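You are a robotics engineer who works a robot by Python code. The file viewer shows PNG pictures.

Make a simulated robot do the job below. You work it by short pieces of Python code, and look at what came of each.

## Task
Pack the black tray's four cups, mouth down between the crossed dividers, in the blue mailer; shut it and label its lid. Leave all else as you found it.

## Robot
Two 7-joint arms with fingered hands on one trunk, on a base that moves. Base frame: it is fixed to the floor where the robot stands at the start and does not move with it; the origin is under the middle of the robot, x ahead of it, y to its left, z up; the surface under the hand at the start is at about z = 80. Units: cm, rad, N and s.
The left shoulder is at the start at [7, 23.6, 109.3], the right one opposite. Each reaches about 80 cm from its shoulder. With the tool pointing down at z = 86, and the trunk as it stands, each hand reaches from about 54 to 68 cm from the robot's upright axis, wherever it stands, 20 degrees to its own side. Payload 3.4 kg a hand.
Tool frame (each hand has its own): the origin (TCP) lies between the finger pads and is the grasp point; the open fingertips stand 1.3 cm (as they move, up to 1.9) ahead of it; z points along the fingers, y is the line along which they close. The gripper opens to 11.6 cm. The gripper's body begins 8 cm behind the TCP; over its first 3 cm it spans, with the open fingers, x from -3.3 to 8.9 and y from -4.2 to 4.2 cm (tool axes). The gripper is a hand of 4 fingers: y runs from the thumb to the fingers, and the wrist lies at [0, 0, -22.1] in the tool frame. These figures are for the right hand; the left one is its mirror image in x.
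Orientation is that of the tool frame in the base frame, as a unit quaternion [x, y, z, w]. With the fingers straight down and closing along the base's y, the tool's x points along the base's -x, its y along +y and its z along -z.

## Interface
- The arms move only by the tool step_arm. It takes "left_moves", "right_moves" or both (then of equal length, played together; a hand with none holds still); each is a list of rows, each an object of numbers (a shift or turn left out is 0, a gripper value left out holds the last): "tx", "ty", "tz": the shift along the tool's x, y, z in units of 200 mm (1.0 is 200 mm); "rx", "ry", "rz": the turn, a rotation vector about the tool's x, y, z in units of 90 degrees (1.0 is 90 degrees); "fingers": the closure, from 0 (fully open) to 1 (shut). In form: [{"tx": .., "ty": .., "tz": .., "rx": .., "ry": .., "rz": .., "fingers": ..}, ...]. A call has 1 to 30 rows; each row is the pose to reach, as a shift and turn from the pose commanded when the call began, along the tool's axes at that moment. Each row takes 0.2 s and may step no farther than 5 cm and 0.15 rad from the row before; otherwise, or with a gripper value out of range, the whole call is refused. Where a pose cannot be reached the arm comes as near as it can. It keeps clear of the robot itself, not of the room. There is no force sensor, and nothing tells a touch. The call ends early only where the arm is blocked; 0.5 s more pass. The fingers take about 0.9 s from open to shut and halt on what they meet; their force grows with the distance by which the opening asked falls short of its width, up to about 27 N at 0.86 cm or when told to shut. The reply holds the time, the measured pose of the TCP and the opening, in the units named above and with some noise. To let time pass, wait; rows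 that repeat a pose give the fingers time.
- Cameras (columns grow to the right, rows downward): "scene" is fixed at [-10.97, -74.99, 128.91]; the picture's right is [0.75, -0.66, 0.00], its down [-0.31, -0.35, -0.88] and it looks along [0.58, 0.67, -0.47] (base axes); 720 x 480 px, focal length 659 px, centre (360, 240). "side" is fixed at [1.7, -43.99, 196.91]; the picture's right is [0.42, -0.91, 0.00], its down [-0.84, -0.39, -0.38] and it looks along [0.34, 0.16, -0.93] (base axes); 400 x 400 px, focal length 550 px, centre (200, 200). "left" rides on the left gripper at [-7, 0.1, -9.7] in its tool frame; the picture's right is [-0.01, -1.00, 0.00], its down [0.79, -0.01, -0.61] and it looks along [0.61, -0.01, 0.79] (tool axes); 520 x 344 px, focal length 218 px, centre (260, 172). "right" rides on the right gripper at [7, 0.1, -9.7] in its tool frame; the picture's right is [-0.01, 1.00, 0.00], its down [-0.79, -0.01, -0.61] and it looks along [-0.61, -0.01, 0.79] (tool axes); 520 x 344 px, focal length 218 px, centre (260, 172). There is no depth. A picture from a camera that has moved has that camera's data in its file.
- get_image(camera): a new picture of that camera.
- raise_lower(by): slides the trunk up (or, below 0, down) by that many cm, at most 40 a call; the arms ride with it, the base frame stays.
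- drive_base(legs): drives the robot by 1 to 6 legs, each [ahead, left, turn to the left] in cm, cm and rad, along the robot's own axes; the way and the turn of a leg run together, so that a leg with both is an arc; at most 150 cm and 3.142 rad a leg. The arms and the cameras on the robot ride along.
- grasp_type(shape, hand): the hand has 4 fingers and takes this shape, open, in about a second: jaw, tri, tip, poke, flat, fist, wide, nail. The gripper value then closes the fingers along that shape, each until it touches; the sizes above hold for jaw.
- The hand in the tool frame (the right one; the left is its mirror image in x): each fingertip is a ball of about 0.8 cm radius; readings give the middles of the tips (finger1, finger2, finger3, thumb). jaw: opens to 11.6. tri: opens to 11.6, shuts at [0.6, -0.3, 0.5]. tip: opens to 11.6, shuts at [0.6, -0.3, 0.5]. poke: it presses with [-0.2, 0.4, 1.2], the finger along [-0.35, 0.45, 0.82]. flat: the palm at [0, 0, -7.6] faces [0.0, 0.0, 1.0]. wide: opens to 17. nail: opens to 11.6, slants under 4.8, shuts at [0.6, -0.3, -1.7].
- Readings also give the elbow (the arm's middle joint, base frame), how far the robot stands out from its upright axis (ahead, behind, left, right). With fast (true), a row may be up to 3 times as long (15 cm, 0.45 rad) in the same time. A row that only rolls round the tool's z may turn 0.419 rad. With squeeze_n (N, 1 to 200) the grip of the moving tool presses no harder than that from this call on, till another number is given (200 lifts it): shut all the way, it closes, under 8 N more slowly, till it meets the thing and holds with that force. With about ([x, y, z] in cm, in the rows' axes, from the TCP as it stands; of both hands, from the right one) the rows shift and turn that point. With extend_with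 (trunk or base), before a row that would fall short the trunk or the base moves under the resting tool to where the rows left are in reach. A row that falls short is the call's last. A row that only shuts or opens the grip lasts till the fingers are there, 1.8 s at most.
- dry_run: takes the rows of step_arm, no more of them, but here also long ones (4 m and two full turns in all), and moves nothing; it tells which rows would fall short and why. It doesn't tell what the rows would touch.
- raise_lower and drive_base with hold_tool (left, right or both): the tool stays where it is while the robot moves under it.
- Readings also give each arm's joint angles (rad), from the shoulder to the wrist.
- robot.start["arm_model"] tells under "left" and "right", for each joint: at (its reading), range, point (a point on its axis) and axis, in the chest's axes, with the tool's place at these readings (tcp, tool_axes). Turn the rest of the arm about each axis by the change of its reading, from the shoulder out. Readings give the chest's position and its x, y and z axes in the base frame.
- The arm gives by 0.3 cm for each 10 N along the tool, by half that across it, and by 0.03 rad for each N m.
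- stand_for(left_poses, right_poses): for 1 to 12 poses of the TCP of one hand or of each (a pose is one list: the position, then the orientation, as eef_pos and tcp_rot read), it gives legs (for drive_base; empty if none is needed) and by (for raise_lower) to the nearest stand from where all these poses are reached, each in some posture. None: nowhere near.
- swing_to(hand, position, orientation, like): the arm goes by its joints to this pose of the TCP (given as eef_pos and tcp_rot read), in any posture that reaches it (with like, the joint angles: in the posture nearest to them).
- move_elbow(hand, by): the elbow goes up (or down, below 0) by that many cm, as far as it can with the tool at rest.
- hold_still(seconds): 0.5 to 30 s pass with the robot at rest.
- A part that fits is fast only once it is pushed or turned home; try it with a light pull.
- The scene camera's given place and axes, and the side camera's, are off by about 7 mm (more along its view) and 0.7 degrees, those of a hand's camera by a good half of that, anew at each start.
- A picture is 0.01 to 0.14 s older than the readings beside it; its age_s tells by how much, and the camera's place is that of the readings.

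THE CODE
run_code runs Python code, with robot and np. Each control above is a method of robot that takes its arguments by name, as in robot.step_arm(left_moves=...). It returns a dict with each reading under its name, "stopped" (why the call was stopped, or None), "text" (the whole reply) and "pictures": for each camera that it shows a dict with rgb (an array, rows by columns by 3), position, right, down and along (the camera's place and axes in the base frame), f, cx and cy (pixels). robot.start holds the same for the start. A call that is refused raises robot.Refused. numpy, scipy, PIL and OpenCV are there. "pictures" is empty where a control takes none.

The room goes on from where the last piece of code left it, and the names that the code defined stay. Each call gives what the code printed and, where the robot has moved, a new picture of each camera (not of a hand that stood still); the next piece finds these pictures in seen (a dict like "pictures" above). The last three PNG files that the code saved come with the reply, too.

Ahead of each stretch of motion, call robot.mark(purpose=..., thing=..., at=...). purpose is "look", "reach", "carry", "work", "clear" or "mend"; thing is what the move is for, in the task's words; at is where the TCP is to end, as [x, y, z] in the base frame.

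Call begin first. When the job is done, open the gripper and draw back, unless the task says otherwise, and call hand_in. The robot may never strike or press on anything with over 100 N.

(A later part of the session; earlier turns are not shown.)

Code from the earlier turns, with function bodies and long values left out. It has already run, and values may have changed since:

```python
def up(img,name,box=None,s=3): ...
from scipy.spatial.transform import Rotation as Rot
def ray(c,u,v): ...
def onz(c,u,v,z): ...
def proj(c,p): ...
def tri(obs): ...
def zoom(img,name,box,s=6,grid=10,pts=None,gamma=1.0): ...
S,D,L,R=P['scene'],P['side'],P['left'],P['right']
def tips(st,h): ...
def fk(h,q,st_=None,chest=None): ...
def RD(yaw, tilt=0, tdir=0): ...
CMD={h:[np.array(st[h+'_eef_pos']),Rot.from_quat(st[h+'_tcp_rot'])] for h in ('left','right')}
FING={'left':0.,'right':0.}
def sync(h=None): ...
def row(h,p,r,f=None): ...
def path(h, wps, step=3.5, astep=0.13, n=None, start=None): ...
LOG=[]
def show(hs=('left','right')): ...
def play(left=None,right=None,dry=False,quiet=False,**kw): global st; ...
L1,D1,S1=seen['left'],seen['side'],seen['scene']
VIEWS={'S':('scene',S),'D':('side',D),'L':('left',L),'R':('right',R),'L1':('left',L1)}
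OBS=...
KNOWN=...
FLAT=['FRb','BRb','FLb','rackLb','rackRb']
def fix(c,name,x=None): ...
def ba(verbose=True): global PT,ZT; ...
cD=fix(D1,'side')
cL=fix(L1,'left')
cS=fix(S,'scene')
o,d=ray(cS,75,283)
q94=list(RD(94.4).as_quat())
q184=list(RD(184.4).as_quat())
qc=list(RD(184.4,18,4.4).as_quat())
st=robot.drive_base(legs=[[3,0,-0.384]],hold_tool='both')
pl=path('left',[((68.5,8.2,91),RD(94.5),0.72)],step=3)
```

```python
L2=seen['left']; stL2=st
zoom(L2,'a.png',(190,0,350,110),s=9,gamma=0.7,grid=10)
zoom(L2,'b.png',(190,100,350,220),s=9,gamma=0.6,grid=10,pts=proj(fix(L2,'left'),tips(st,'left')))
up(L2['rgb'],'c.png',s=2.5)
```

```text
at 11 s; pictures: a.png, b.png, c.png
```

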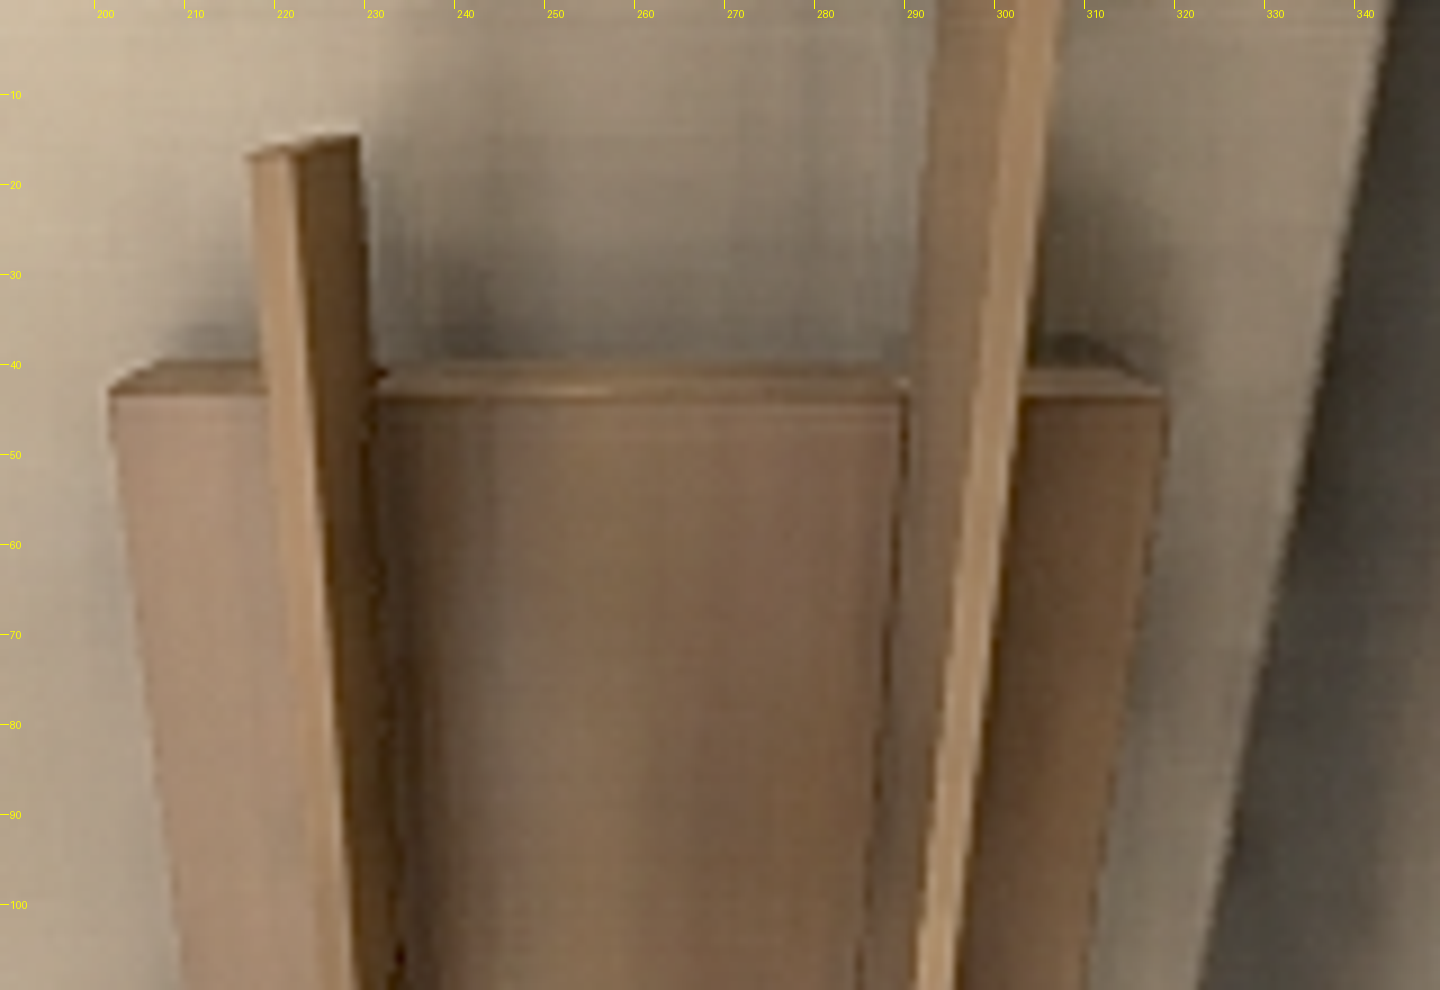

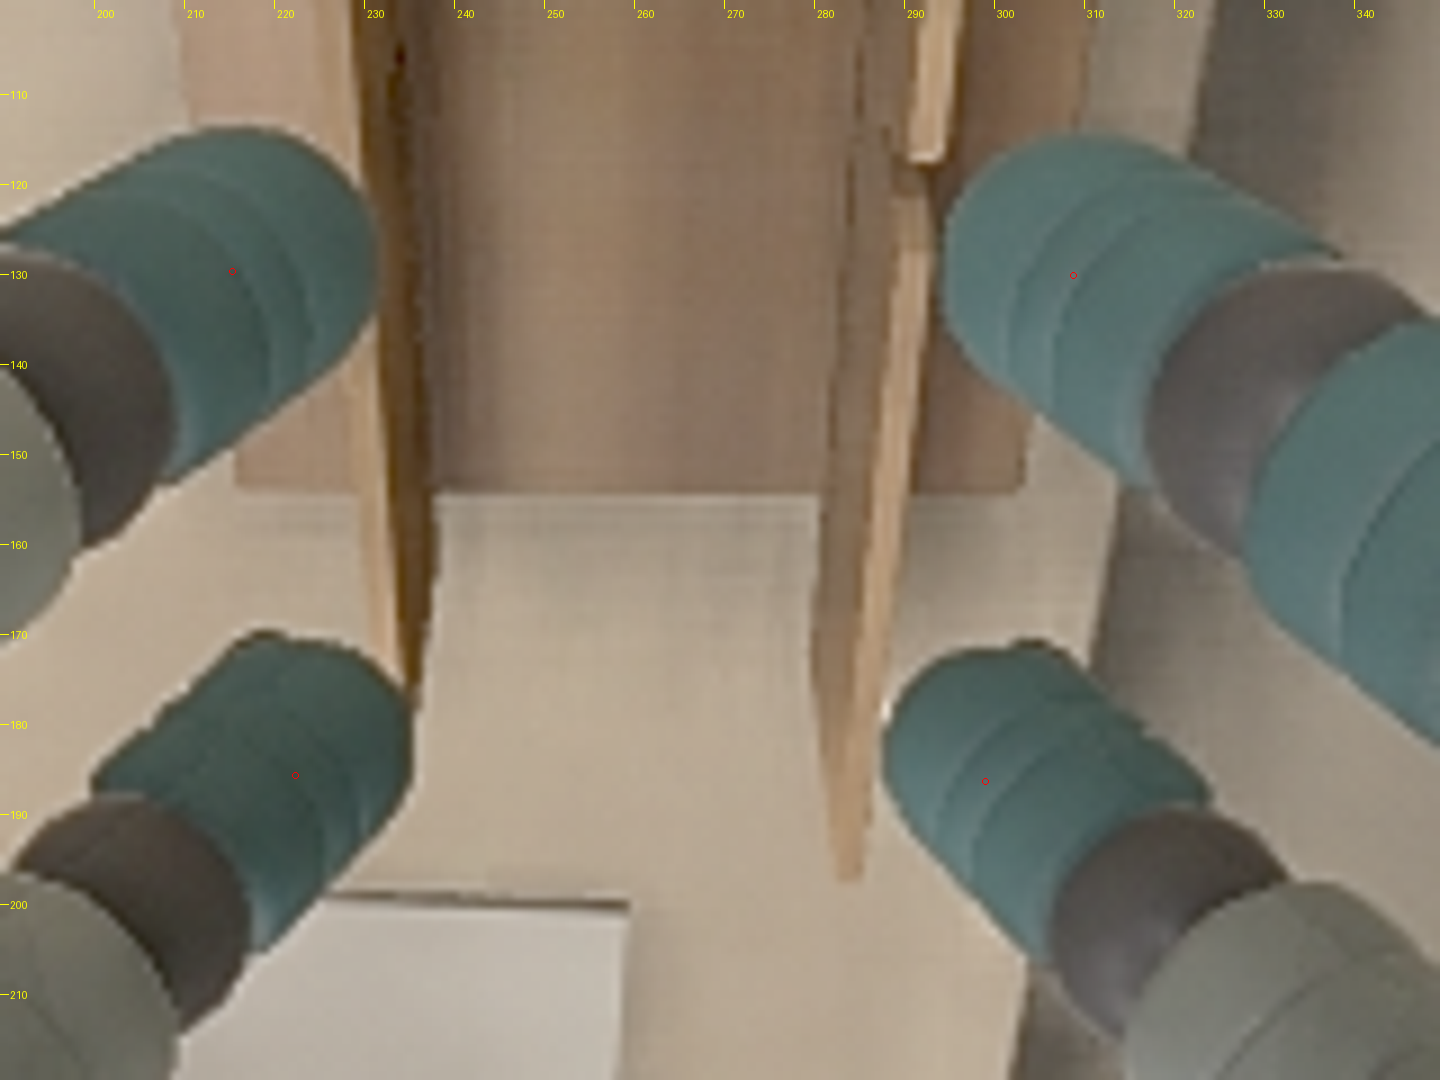

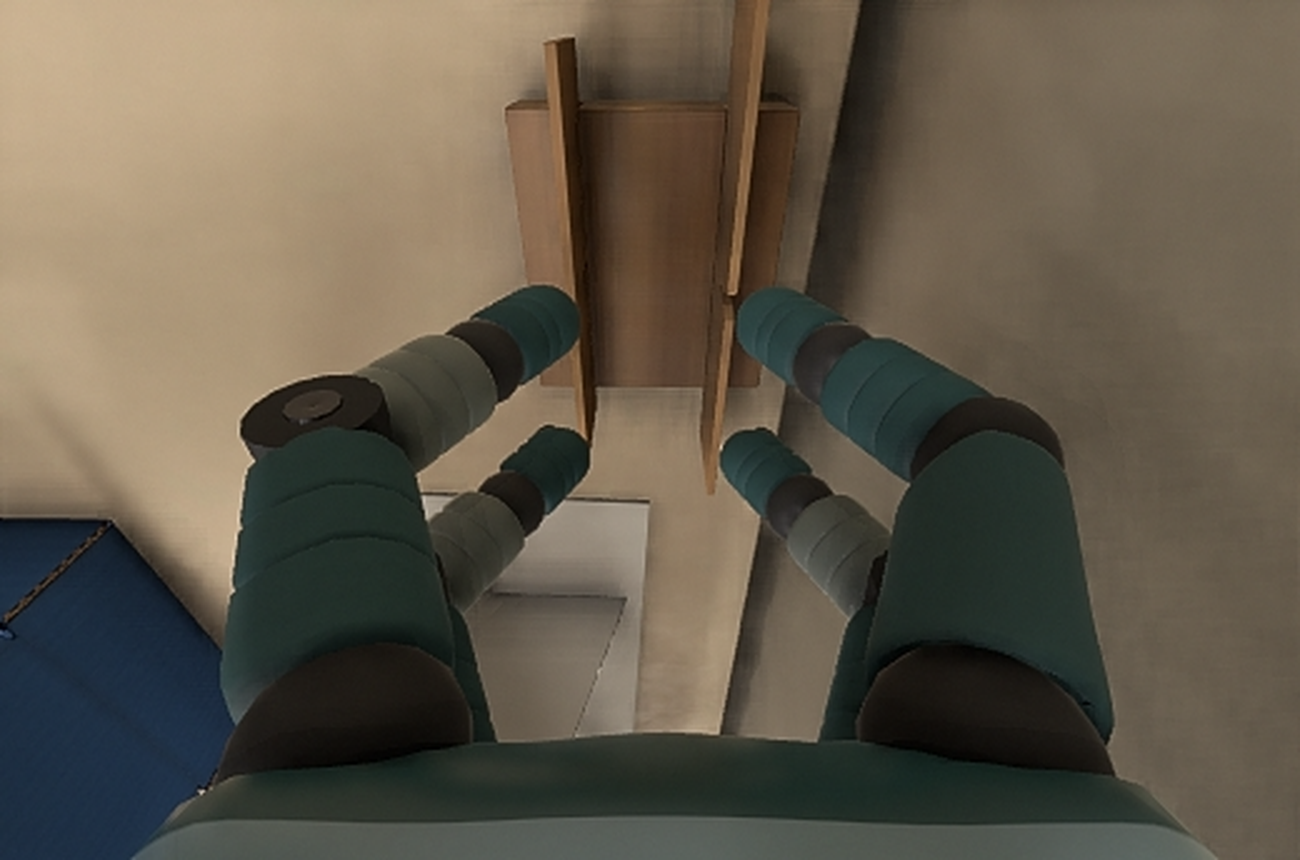

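```python
VIEWS['L2']=('left',L2)
OBS['rackLt']['L2']=(202,43.8);OBS['rackLb']['L2']=(207.3,39.8);OBS['rackRt']['L2']=(216,154.4)
OBS['shortLt']['L2']=(219.8,17.2)
OBS['longRt']={'L1':(357.4,200.6),'L2':(284.4,197.8)}
OBS['longRb']={'L1':(348.3,180.6),'L2':(280,172.5)}
OBS['BLb']={'L':(270.8,114.5),'L2':(43.6,208)}; FLAT.append('BLb')
OBS['flapTL']={'S':(328.5,92),'D':(124,147)}
def nominal_tips(st,h):
    t=np.array(st[h+'_fingertips']).copy(); t[:,0]=np.sign(t[:,0])*1.9; t[:,1]=np.sign(t[:,1])*np.abs(t[:,1]).mean(); t[:,2]=t[:,2].mean()
    return np.array(st[h+'_eef_pos'])+Rot.from_quat(st[h+'_tcp_rot']).apply(t)
t2=nominal_tips(stL2,'left')
KNOWN+=[('L2',t2[0],(216.4,129.6),1.),('L2',t2[1],(223.1,184.2),1.),('L2',t2[2],(301.1,185),1.),('L2',t2[3],(310.4,130.4),1.)]
C=ba()
c=C['L2']; zt=(PT['longLt'][2]+PT['longRt'][2])/2
for uv in [(291,118),(295,118),(289.7,127.3),(293.5,127.3),(302.3,0),(308.3,0),(217.3,17.4),(222.5,17)]: print(uv,onz(c,*uv,zt).round(2))
print(np.linalg.norm(PT['longLt']-PT['longRt']),(PT['longLt']+PT['longRt'])/2)
```

```text
table 80.13
scene [0.06 0.02 0.51] [-0.47  0.03  0.31]
side [ 0.13 -0.37 -0.34] [-0.08  0.24  0.12]
left [-0.14  0.07 -0.23] [ 0.09 -0.18 -0.2 ]
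right [-0.54 -0.07  0.96] [-0.05 -0.13 -0.15]
FLt [ 24.37 -10.58  86.43] {'S': [0.1, -0.0], 'D': [-0.1, 0.1]}
FRb [ 26.   -30.35  80.12] {'S': [0.0, -0.2], 'R': [-0.1, -0.0], 'D': [-0.2, 0.1]}
FRt [ 25.91 -30.57  86.65] {'S': [-0.2, -0.0], 'R': [-0.1, 0.1]}
BRt [ 41.38 -29.27  86.53] {'S': [-0.0, 0.2], 'R': [-0.0, 0.3], 'L': [-0.1, 0.1]}
BRb [ 41.48 -29.21  80.19] {'S': [0.4, -0.3], 'R': [-0.3, -0.9], 'L': [-0.6, -0.3]}
FLb [ 24.53 -10.58  80.09] {'S': [-0.1, -0.6], 'D': [0.4, 0.4]}
BLib [ 39.59 -10.19  80.24] {'S': [0.3, -0.0], 'D': [-0.4, 0.2]}
BLt [39.78 -9.44 86.44] {'S': [-0.7, 0.2], 'L': [0.7, -0.2], 'D': [-0.3, -1.0]}
LwB [39.5  -5.26 98.87] {'L': [-0.0, 0.3], 'D': [0.1, -0.9], 'S': [0.0, 0.7]}
LwA [39.51 -5.22 92.91] {'L': [-0.1, 0.0], 'D': [0.2, 0.1]}
lidTL [ 39.75 -10.58 101.36] {'L': [-0.0, 0.0], 'S': [0.0, 0.0]}
cardBL [50.45 -6.04 80.35] {'L': [0.0, -0.1], 'L1': [-0.1, -0.0]}
cardBR [ 51.95 -48.27  80.56] {'S': [-0.1, 0.2], 'D': [0.2, 0.7], 'R': [0.4, 0.7]}
rackLt [63.52 12.64 81.95] {'D': [0.1, -0.4], 'L1': [-0.3, -0.1], 'L2': [0.1, 0.0]}
rackLb [63.56 12.73 80.12] {'D': [0.3, -0.2], 'L1': [0.1, 0.0], 'L2': [-0.2, -0.0]}
rackRt [64.29  2.75 82.05] {'D': [-0.2, -0.1], 'L1': [-0.3, 0.1], 'L2': [0.2, 0.0]}
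rackRb [64.31  2.95 80.13] {'D': [-0.0, 0.1], 'L1': [0.1, 0.0]}
longLt [70.16 16.47 85.23] {'D': [-0.2, 0.6], 'L1': [0.2, 0.1]}
longLb [70.11 16.49 81.02] {'D': [-0.0, 0.0], 'L1': [0.0, 0.0]}
shortLt [65.37 14.57 85.13] {'D': [0.2, 0.3], 'L1': [0.3, 0.0], 'L2': [-0.1, -0.0]}
shortLb [65.17 14.59 81.16] {'D': [-0.0, 0.0], 'L1': [0.0, 0.0]}
labTL [ 38.99 -54.76  87.58] {'S': [-0.2, 0.0], 'D': [0.6, -0.1]}
labTR [ 41.   -62.14  87.32] {'S': [0.3, -0.0], 'D': [-0.8, 0.1]}
labBL [ 27.82 -57.15  87.56] {'S': [0.0, -0.1], 'D': [0.3, -0.1], 'R': [0.1, -0.2]}
longRt [ 7.161e+01 -7.000e-02  8.499e+01] {'L1': [0.0, -1.6], 'L2': [-0.0, 0.7]}
longRb [7.145e+01 8.000e-02 8.075e+01] {'L1': [-0.1, 0.6], 'L2': [0.0, -0.4]}
BLb [39.86 -9.49 80.13] {'L': [-0.0, 0.0], 'L2': [0.0, 0.0]}
flapTL [ 39.8  -11.34 106.  ] {'S': [0.1, -0.0], 'D': [-0.1, 0.1]}
S [-0.6  0.5]; S [-0.4 -0.5]; S [ 0.9 -0.1]; S [0.3 0.3]; D [0.2 0.2]; D [-0.5 -0.8]; D [ 0.2 -0.3]; D [0.2 0.4]; D [-0.  -0.1]; L2 [ 0.4 -0.7]; L2 [0.4 0.6]; L2 [-0.3  0.6]; L2 [-0.5 -0.4]; (291, 118) [70.74  8.64 85.11]
(295, 118) [71.05  8.67 85.11]
(289.7, 127.3) [70.78  7.86 85.11]
(293.5, 127.3) [71.08  7.88 85.11]
(302.3, 0) [70.14 15.81 85.11]
(308.3, 0) [70.48 15.84 85.11]
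(217.3, 17.4) [65.23 14.55 85.11]
(222.5, 17) [65.54 14.6  85.11]
16.606300127641255 [70.88624919  8.1972559  85.10863195]
at 11 s; pictures: none, as the robot has not moved
```

```python
g=robot.get_image(camera='left'); print(g.keys()); print(g['text'])
for i in range(4):
    g=robot.get_image(camera='left'); print(g['pictures']['left']['position'],g.get('left_eef_pos'),g.get('time_s'))
```

```text
dict_keys(['stopped', 'text', 'taken', 'pictures'])
taken
[ 67.9   15.21 100.88] None None
[ 67.9   15.21 100.88] None None
[ 67.9   15.21 100.88] None None
[ 67.9   15.21 100.88] None None
at 11 s; pictures: none, as the robot has not moved
```

```python
CMD['left'][0]=CMD['left'][0]+np.array([0.02,0.13,0.1])
robot.mark(purpose="reach",thing="long divider",at=[70.91,8.26,84.4])
G=np.array([70.91,8.26,84.4])
pl=path('left',[(G+[0,0,3.6],RD(94.5),0.76,1.5),(G,None,0.76,1.2)])
r=play(left=pl)
Lg0=r['pictures']['left']
zoom(Lg0,'a.png',(170,0,350,240),s=5,gamma=0.7)
```

```text
left pos [70.6, 7.96, 84.67] err [-0.31 -0.3   0.27] rerr [ 0.2 -1.1 -0.2] open 2.69 q [1.515, 0.724, -1.546, 1.031, -1.614, 1.522, 0.766] elbow [44.94, 24.78, 107.95]
t 12.4 stopped None base [2.88, -0.42, -0.382] chest [2.87, -0.77, 109.17]
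Traceback (most recent call last):
  File "code15", line 7, in <module>
    Lg0=r['pictures']['left']
        ~~~~~~~~~~~~~^^^^^^^^
KeyError: 'left'
at 12 s; pictures: scene, left, side
```

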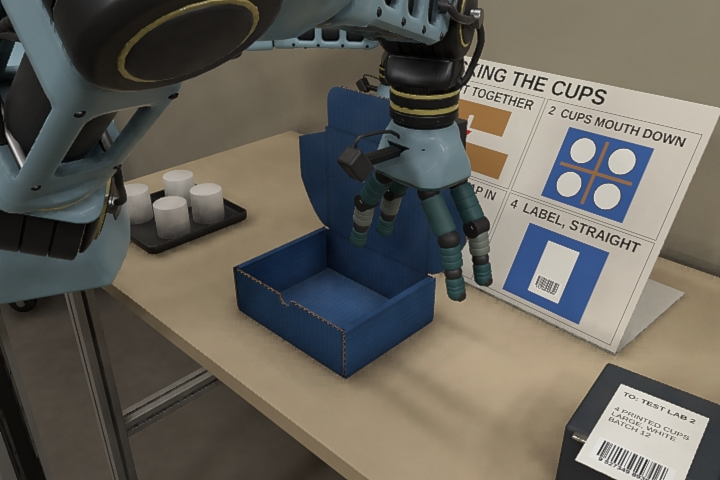

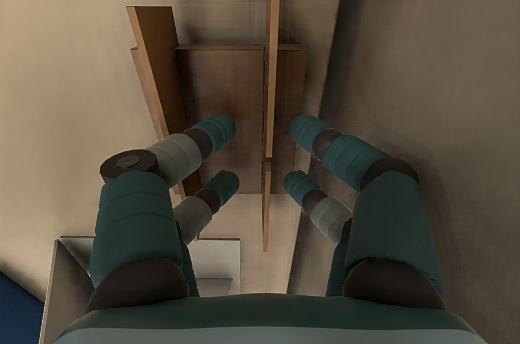

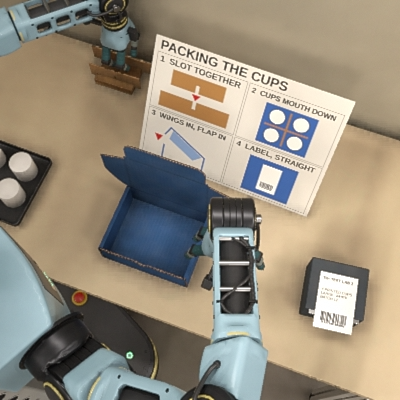

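```python
print(st['text'])
L3=seen['left']
print(fk('left',st['left_joint angles'])[2].round(1), fk('left',st['left_joint angles'])[0])
print(fk('left',stL2['left_joint angles'],stL2)[0],stL2['left_eef_pos'])
print('card TR',tri([(fix(S,'scene'),719,107),(fix(D,'side'),355.7,101.7)]))
zoom(seen['side'],'a.png',(0,0,170,110),s=8,gamma=0.8)
up(L3['rgb'],'b.png',s=2.5)
```

```text
time_s: 12.4
left_eef_pos: [70.6, 7.96, 84.67]
left_tcp_rot: [0.733, -0.68, 0.006, -0.008]
left_opening: 2.69
left_shape: jaw
left_fingertips: [[-1.9, 2.18, 0.41], [1.92, 2.23, 0.41], [1.93, -2.1, 0.49], [-1.92, -2.14, 0.47]]
left_joint angles: [1.515, 0.724, -1.546, 1.031, -1.614, 1.522, 0.766]
left_elbow: [44.94, 24.78, 107.95]
right_eef_pos: [30.15, -36.51, 97.21]
right_tcp_rot: [0.001, 1.0, 0.001, -0.001]
right_opening: 11.61
right_shape: jaw
right_fingertips: [[1.89, 6.63, 0.53], [-1.9, 6.63, 0.45], [-1.87, -6.59, 0.49], [1.89, -6.59, 0.52]]
right_joint angles: [-0.382, 2.309, 0.562, 2.119, 2.194, -1.286, -1.147]
right_elbow: [2.31, -46.42, 126.48]
left joints allow a turn about the tool's z of: [3.665, -2.269]
trunk travel left (down, up): [-59.8, 34.2]
robot x, y, heading: [2.88, -0.42, -0.382]
stands out: [66.0, 26.3, 45.5, 50.6]
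chest position: [2.87, -0.77, 109.17]
chest axes: [[0.9275, -0.3739, -0.0001], [0.3739, 0.9275, 0.0012], [-0.0003, -0.0012, 1.0]]
[[ 15.5  12.6 109.2]
 [ 18.   18.8 109.2]
 [ 25.8  21.5 108.8]
 [ 44.8  25.2 108. ]
 [ 54.1  21.2 107.7]
 [ 70.    8.1 107. ]
 [ 70.1   8.1 101.5]] [70.49517648  8.08774977 84.91037914]
[68.34680918  8.53149104 91.25696219] [68.51, 8.35, 91.18]
card TR (array([ 66.71, -47.41, 106.75]), [array([ 1.8, -0.3]), array([-1. ,  0.2])])
at 12 s; pictures: a.png, b.png
```

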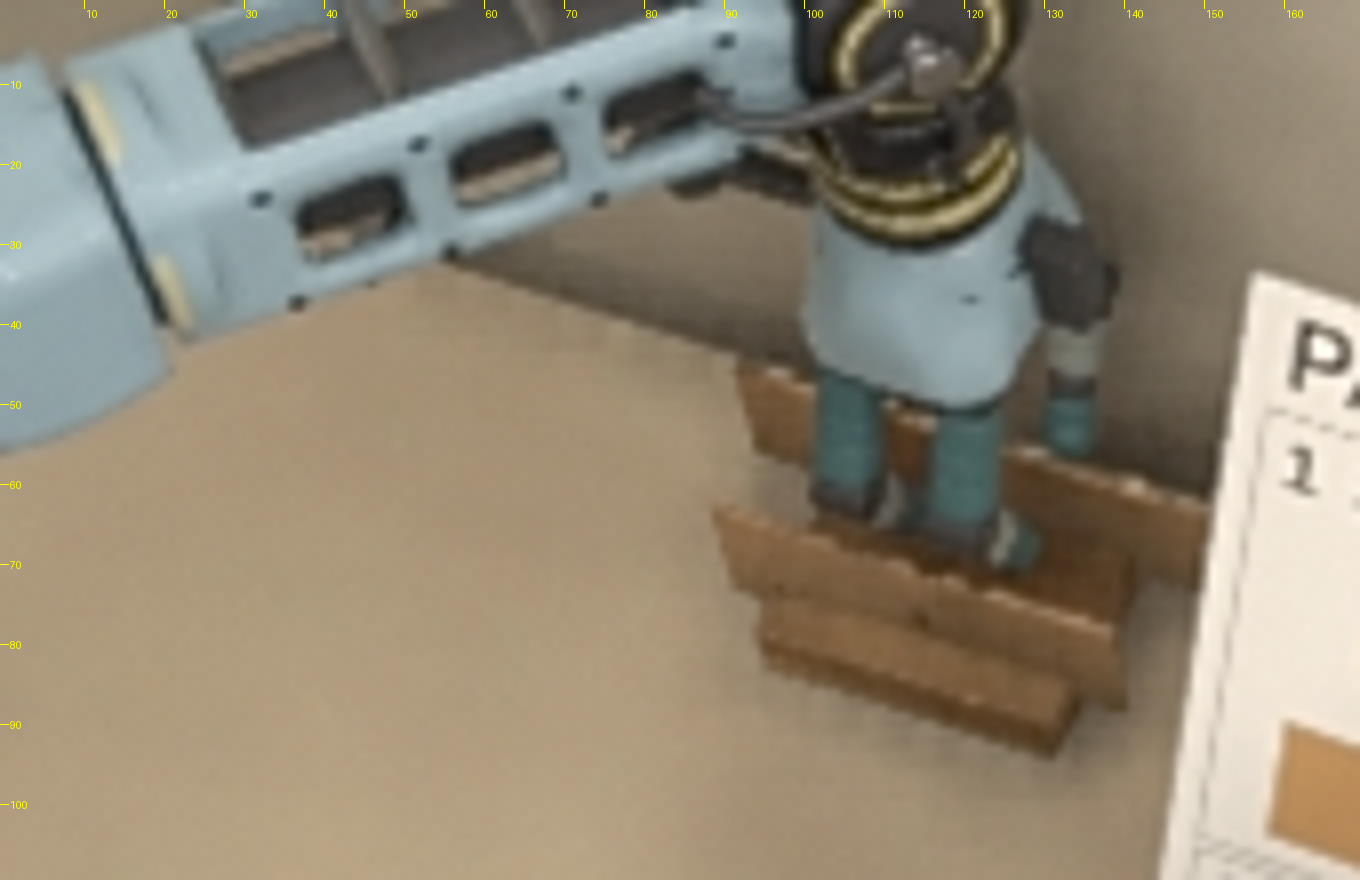

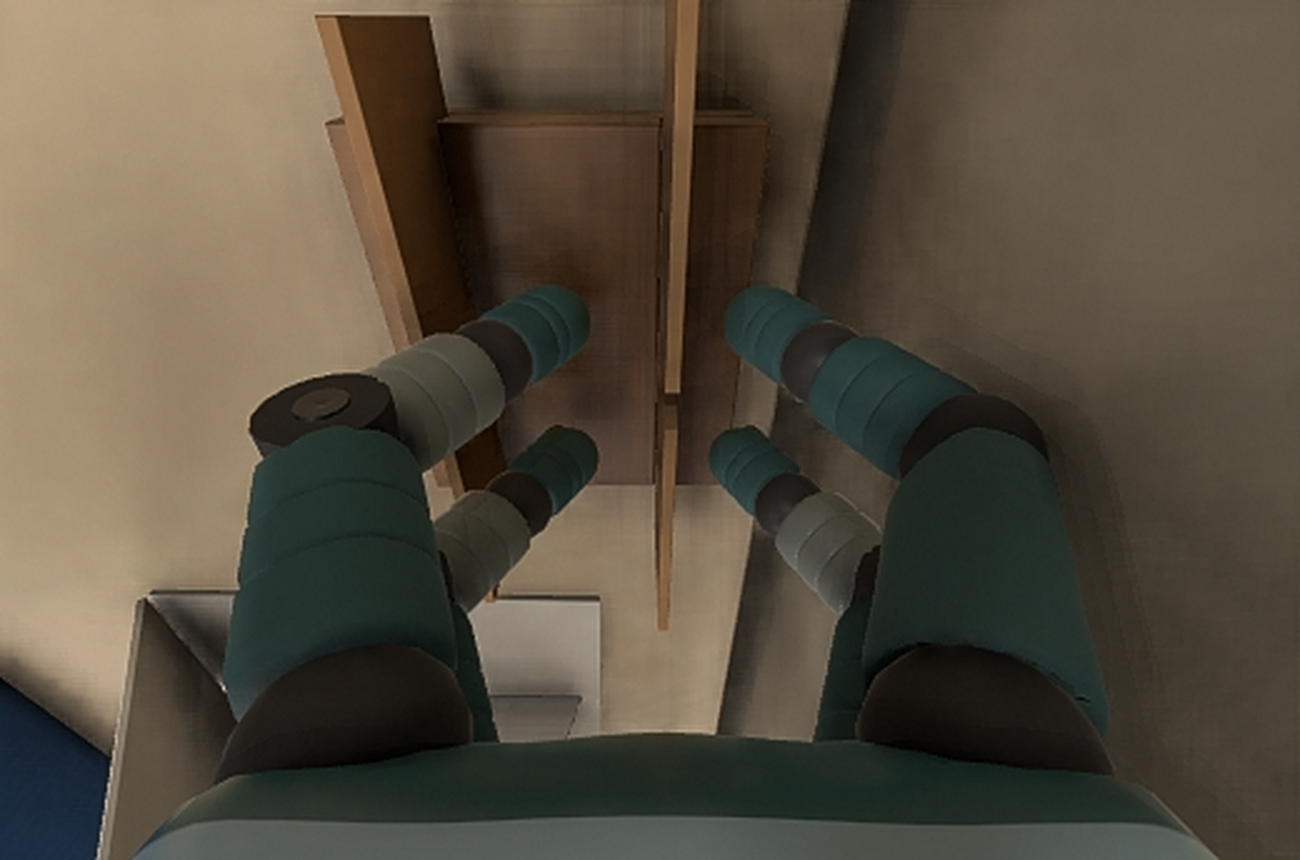

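```python
robot.mark(purpose="mend",thing="wrist clear of the wall at the long divider",at=[70.88,8.26,84.4])
G=np.array([70.88,8.26,84.4])
r=play(left=path('left',[(G,RD(94.5,4,4.5),0.8,1,2)]))
```

```text
left pos [70.89, 8.27, 84.52] err [0.01 0.01 0.12] rerr [-0.2  0.  -0.2] open 2.16 q [1.513, 0.771, -1.552, 1.119, -1.646, 1.482, 0.81] elbow [44.8, 26.35, 107.97]
t 13.5 stopped None base [2.9, -0.41, -0.382] chest [3.27, -0.69, 109.11]
at 14 s; pictures: scene, left, side
```

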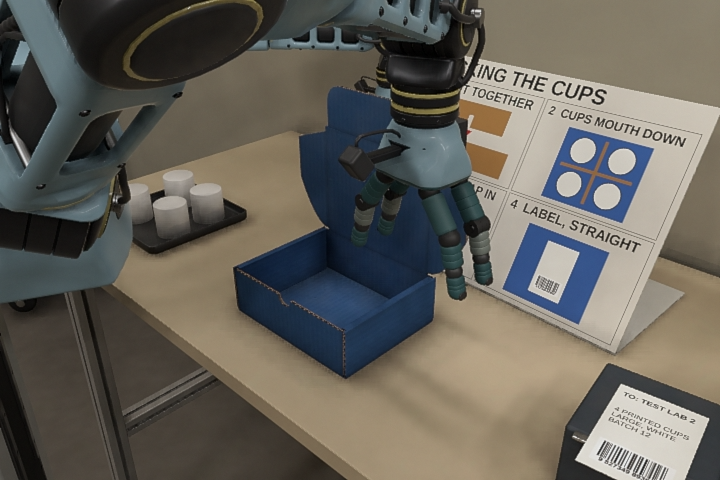

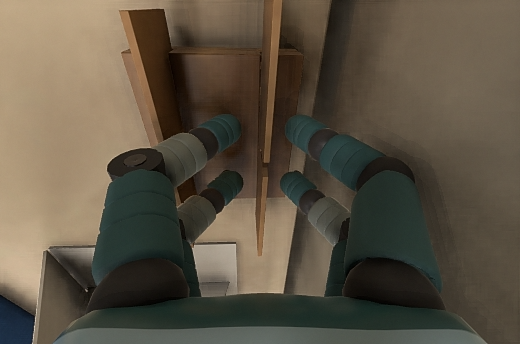

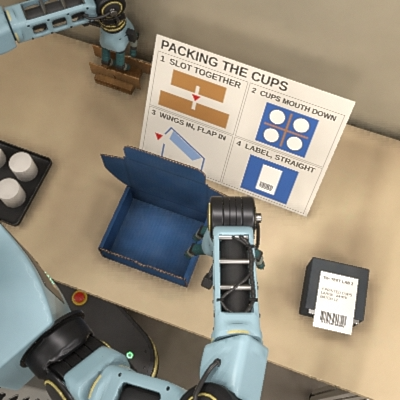

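```python
L4=seen['left']
robot.mark(purpose="reach",thing="long divider",at=[70.92,8.26,84.4])
r=play(left=path('left',[(G+[0.05,0,-0.05],None,1.0,1,2)]),squeeze_n=14)
print(st['left_fingertips'])
robot.mark(purpose="carry",thing="long divider",at=[66,8.5,92])
r=play(left=path('left',[(G+[0,0,2],None,None,1.0),(G+[-1,0,6],None,None,2.0),((66,8.5,92),RD(94.5),None,2.5)]))
```

```text
left pos [70.88, 8.26, 84.48] err [-0.05  0.    0.13] rerr [-0.2  0.2 -0.2] open 0.0 q [1.511, 0.77, -1.552, 1.117, -1.646, 1.484, 0.808] elbow [44.8, 26.35, 107.97]
t 15.3 stopped None base [2.89, -0.42, -0.382] chest [3.28, -0.68, 109.1]
[[-1.88, 0.74, 0.34], [1.86, 0.7, 0.3], [1.86, -0.64, 0.37], [-1.89, -0.64, 0.37]]
left pos [65.97, 8.6, 92.25] err [-0.03  0.1   0.25] rerr [-0.1 -0.3 -0.2] open 0.0 q [1.644, 0.885, -1.517, 1.346, -1.555, 1.682, 0.922] elbow [43.81, 29.59, 110.76]
t 17.4 stopped None base [2.88, -0.42, -0.382] chest [3.22, -0.53, 109.23]
at 17 s; pictures: scene, left, side
```

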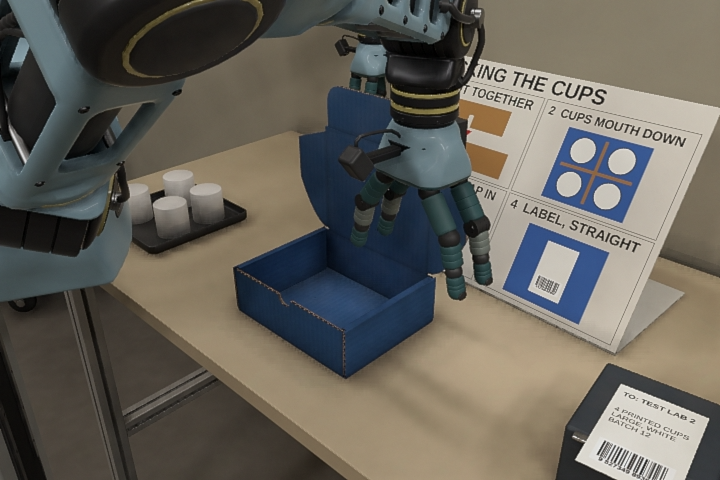

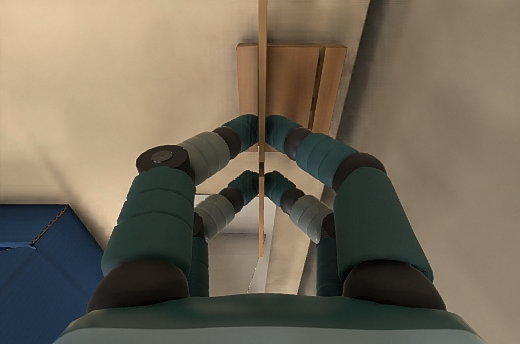

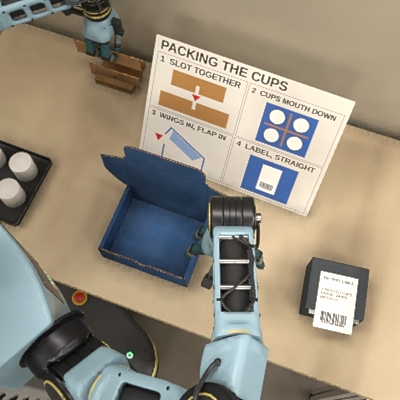

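```python
L5=seen['left']; stL5=st
def ride(res):
    # after a trunk or base move without hold_tool: take the commanded poses from the readings
    global st
    st=res; sync()
robot.mark(purpose="carry",thing="long divider",at=[32.9,-19.9,90])
ride(robot.raise_lower(by=12)); show()
BC=(PT['FLb']+PT['FRb']+PT['BRb']+PT['BLb'])/4; print(BC)
e=(PT['FLb']-PT['FRb'])+(PT['BLb']-PT['BRb']); YAW=np.degrees(np.arctan2(-e[0],e[1])); print(YAW)
pl=path('left',[((46,8,98),RD(YAW+90)),((38,5.5,95.5),None),((33.5,0,94),None),((32,-10,93),None),((32.7,-19.9,92),None)])
play(left=pl,dry=True)
```

```text
left pos [65.97, 8.54, 104.09] err [0. 0. 0.] rerr [0. 0. 0.] open 0.0 q [1.658, 0.883, -1.532, 1.342, -1.541, 1.682, 0.92] elbow [43.64, 29.34, 123.01]
right pos [30.43, -36.49, 109.27] err [0. 0. 0.] rerr [0. 0. 0.] open 11.61 q [-0.379, 2.306, 0.565, 2.124, 2.194, -1.29, -1.143] elbow [2.37, -46.68, 138.19]
t 19.7 stopped None base [2.89, -0.42, -0.382] chest [3.31, -0.71, 121.1]
[ 32.96563771 -19.90640864  80.13340148]
4.487676879882811
every row is in reach
left fingertips at the last pose, as now bent (base frame): [[32.0, -18.1, 91.5], [32.3, -21.9, 91.5], [33.6, -21.8, 91.5], [33.3, -18.0, 91.5]]
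at 20 s; pictures: scene, right, left, side
```

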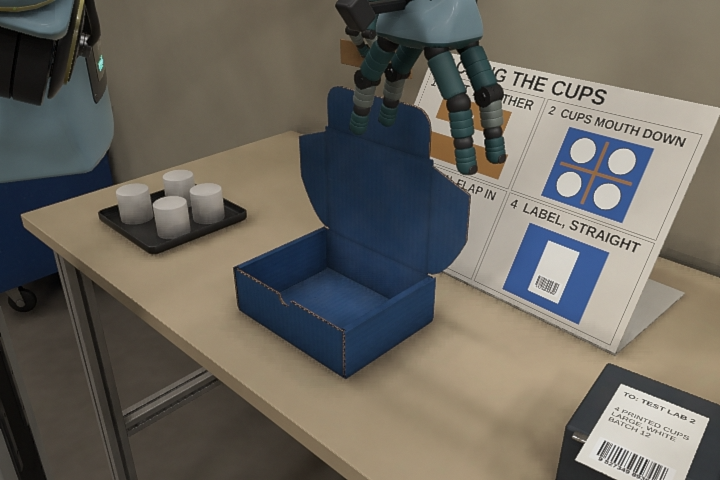

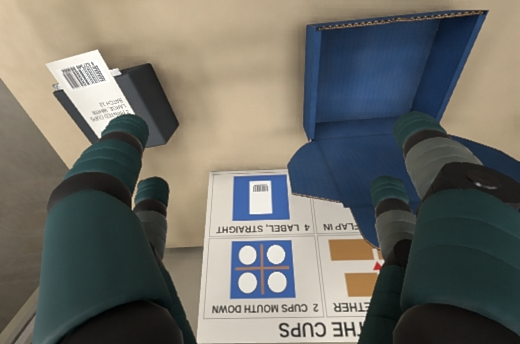

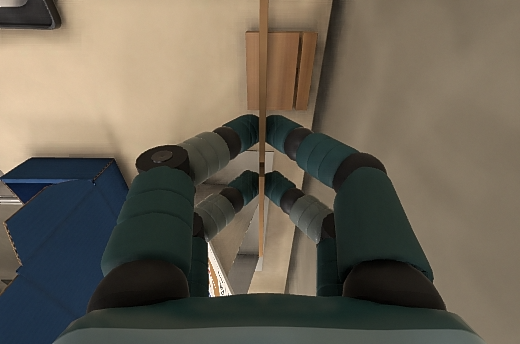

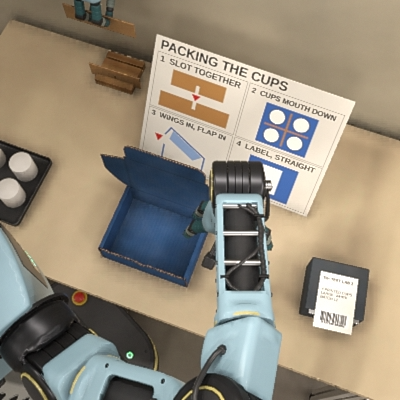

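```python
S3,R3,D3,L6=seen['scene'],seen['right'],seen['side'],seen['left']; st3=st
R90=RD(YAW+90)
pl=path('left',[((47,8,98.5),R90),((38,6.5,96),None),((33.3,1,94.5),None),((32.2,-10,93),None),((32.8,-19.9,91.5),None,None,2.6)])
r=play(left=pl)
```

```text
left pos [37.33, 5.31, 95.71] err [ 4.53 25.21  4.21] rerr [0.1 0.2 0.3] open 0.0 q [1.539, 1.147, -1.669, 2.517, -1.681, 1.51, 1.838] elbow [40.08, 35.44, 120.16]
t 22.4 stopped None base [2.89, -0.42, -0.38] chest [3.24, -0.78, 120.79]
at 22 s; pictures: scene, left, side
```

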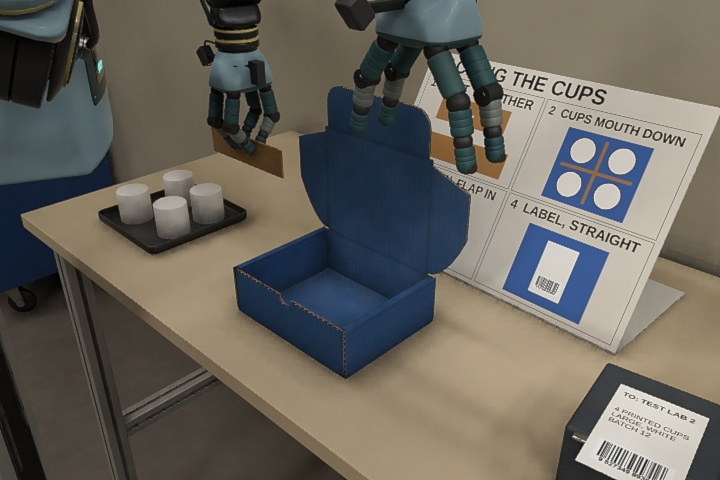

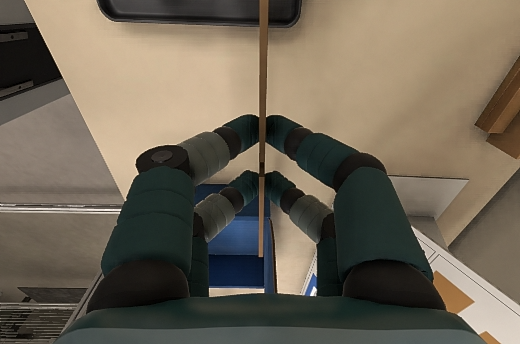

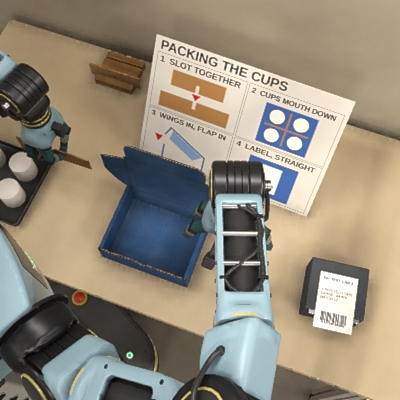

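```python
print(st['text']); print([k for k in st if k not in st3])
p,T,pts=fk('left',st['left_joint angles']); print(pts.round(1),np.linalg.norm(pts[5]-pts[1]))
CMD['left']=[np.array(st['left_eef_pos']),R90]
pl=path('left',[((35,2,95),None),((33,-3,94),None),((32.3,-10,93),None),((32.8,-19.9,91.5),None,None,2.6)])
play(left=pl,dry=True)
for x in pl: print(x[0].round(1),np.linalg.norm(x[0]+[0,0,22.1]-pts[1]).round(1))
```

```text
time_s: 22.4
left_eef_pos: [37.33, 5.31, 95.71]
left_tcp_rot: [0.736, -0.677, -0.002, 0.001]
left_opening: 0.0
left_shape: jaw
left_fingertips: [[-1.86, 0.72, 0.49], [1.86, 0.7, 0.3], [1.86, -0.64, 0.37], [-1.89, -0.64, 0.37]]
left_joint angles: [1.539, 1.147, -1.669, 2.517, -1.681, 1.51, 1.838]
left_elbow: [40.08, 35.44, 120.16]
left hand out of reach, approached as far as the arm can: row 10 (row 10: joint 4 at its end (1 is at the shoulder); short by 1.3 cm and 0.0 rad)
right_eef_pos: [30.4, -36.51, 109.19]
right_tcp_rot: [0.001, 1.0, 0.0, -0.002]
right_opening: 11.61
right_shape: jaw
right_fingertips: [[1.89, 6.63, 0.53], [-1.9, 6.63, 0.45], [-1.87, -6.59, 0.49], [1.89, -6.59, 0.52]]
right_joint angles: [-0.377, 2.307, 0.569, 2.119, 2.199, -1.295, -1.147]
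right_elbow: [2.0, -46.49, 138.02]
left joints allow a turn about the tool's z of: [4.712, -1.047]
trunk travel left (down, up): [-71.8, 22.2]
robot x, y, heading: [2.89, -0.42, -0.38]
stands out: [44.1, 26.3, 53.5, 50.5]
chest position: [3.24, -0.78, 120.79]
chest axes: [[0.9275, -0.3738, -0.0018], [0.3738, 0.9275, -0.0002], [0.0018, -0.0005, 1.0]]
['left hand out of reach, approached as far as the arm can', "left joints allow a turn about the tool's z of"]
[[ 15.9  12.6 120.8]
 [ 18.4  18.8 120.8]
 [ 24.3  24.4 120.6]
 [ 40.1  35.6 120. ]
 [ 41.1  25.6 119.1]
 [ 37.3   5.4 117.8]
 [ 37.3   5.4 112.3]] 23.359692062004694
every row is in reach
left fingertips at the last pose, as now bent (base frame): [[32.2, -18.0, 91.0], [32.5, -21.8, 91.0], [33.8, -21.7, 91.0], [33.5, -17.9, 91.0]]
[36.2  3.7 95.4] 23.5
[35.  2. 95.] 23.9
[34.  -0.5 94.5] 25.1
[33. -3. 94.] 26.6
[32.8 -5.3 93.7] 28.5
[32.5 -7.7 93.3] 30.4
[ 32.3 -10.   93. ] 32.4
[ 32.4 -12.5  92.6] 34.8
[ 32.6 -15.   92.2] 37.1
[ 32.7 -17.4  91.9] 39.5
[ 32.8 -19.9  91.5] 41.9
at 22 s; pictures: scene, side
```

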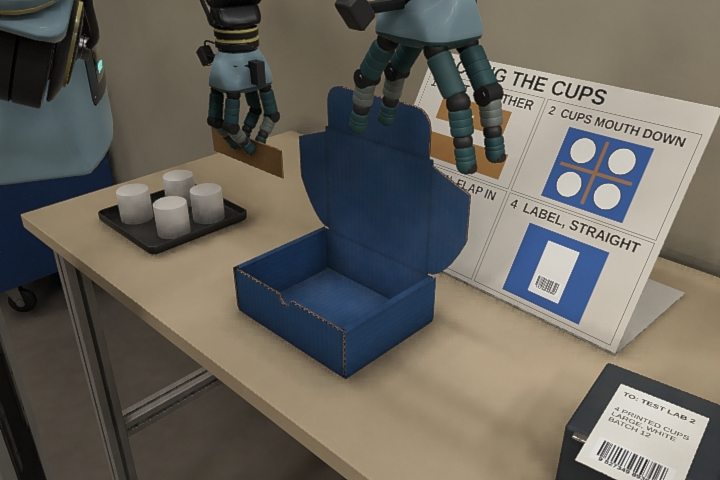

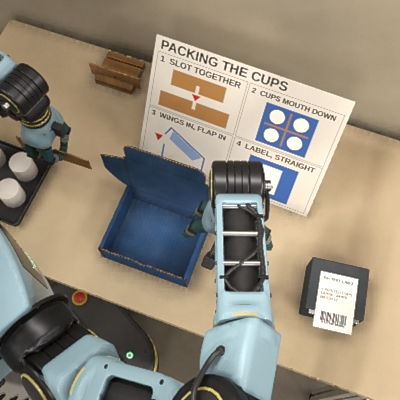

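```python
_play=play
def play(left=None,right=None,dry=False,quiet=False,check=True,**kw):
    global st
    Pz={k:list(v) for k,v in {'left':left,'right':right}.items() if v}
    n=max(len(v) for v in Pz.values())
    for v in Pz.values(): v+= [v[-1]]*(n-len(v))
    for i in range(0,n,30):
        if check or dry:
            if dry and n>30:
                idx=list(np.linspace(0,n-1,30).round().astype(int))
            else: idx=list(range(i,min(n,i+30)))
            t=robot.dry_run(**{h+'_moves':[row(h,*v[j]) for j in idx] for h,v in Pz.items()})['text']
            if dry: print(t); return
            if 'fall short' in t or 'every row is in reach' not in t: print(t); raise RuntimeError('dry run fails at chunk %d'%i)
        res=robot.step_arm(**{h+'_moves':[row(h,*x) for x in v[i:i+30]] for h,v in Pz.items()},**kw)
        st=res; LOG.append(res)
        for h,v in Pz.items():
            x=v[i:i+30][-1]; CMD[h]=[np.array(x[0]),x[1]]; FING[h]=x[2]
        extra=[(k,res[k]) for k in res if k not in robot.start and 'joints allow' not in k]
        if extra: print('TEXT',extra)
        if res['stopped'] or any('out of reach' in k for k,_ in extra):
            print('STOPPED',res['stopped']); show(Pz.keys())
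            for h in Pz: sync(h)
            raise RuntimeError('stopped')
    if not quiet: show(Pz.keys())
    return res
pl=path('left',[((35.2,2,95),None),((32.8,-2.5,94),None),((32.2,-10,93),None),((32.85,-19.9,91),None,None,2.6)])
r=play(left=pl)
```

```text
left pos [33.08, -19.91, 90.8] err [ 0.23 -0.01 -0.2 ] rerr [0.1 0.2 0.3] open 0.0 q [1.4, 0.11, -1.655, 1.73, -1.754, 1.499, 2.098] elbow [43.31, 9.02, 115.67]
t 25.9 stopped None base [2.89, -0.42, -0.382] chest [3.21, -0.85, 120.89]
at 26 s; pictures: scene, left, side
```

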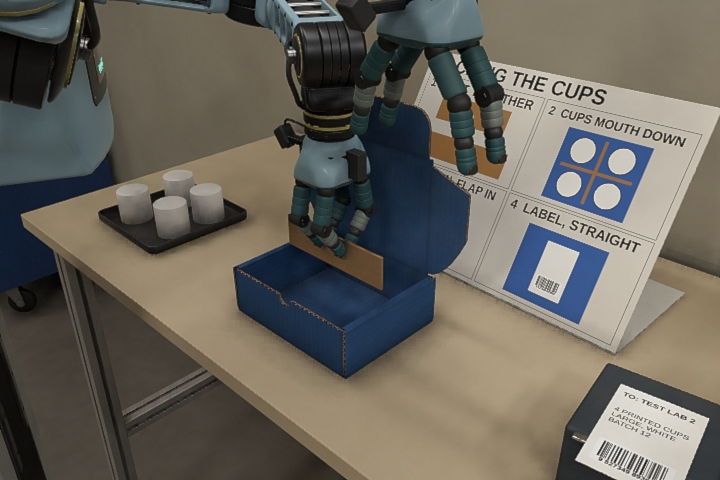

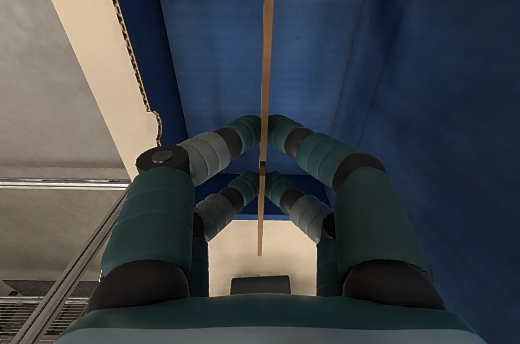

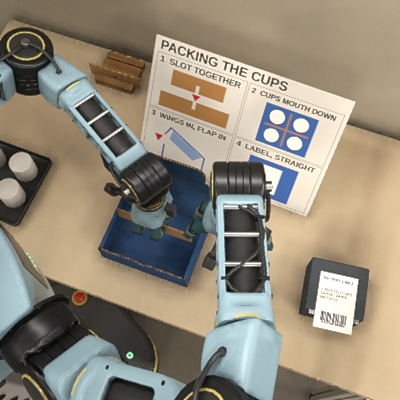

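```python
L7,S4,D4=seen['left'],seen['scene'],seen['side']
R4=robot.get_image(camera='right')['pictures']['right']
a=np.concatenate([L5['rgb'][0:270,235:290],L6['rgb'][0:270,235:290],L7['rgb'][0:270,235:290]],1)
zoom(a,'a.png',(0,0,165,270),s=5,gamma=0.7,grid=0)
zoom(S4,'b.png',(225,130,485,390),s=5,gamma=0.7)
zoom(R4,'c.png',(270,0,520,250),s=5,gamma=0.7)
```

```text
at 26 s; pictures: a.png, b.png, c.png
```

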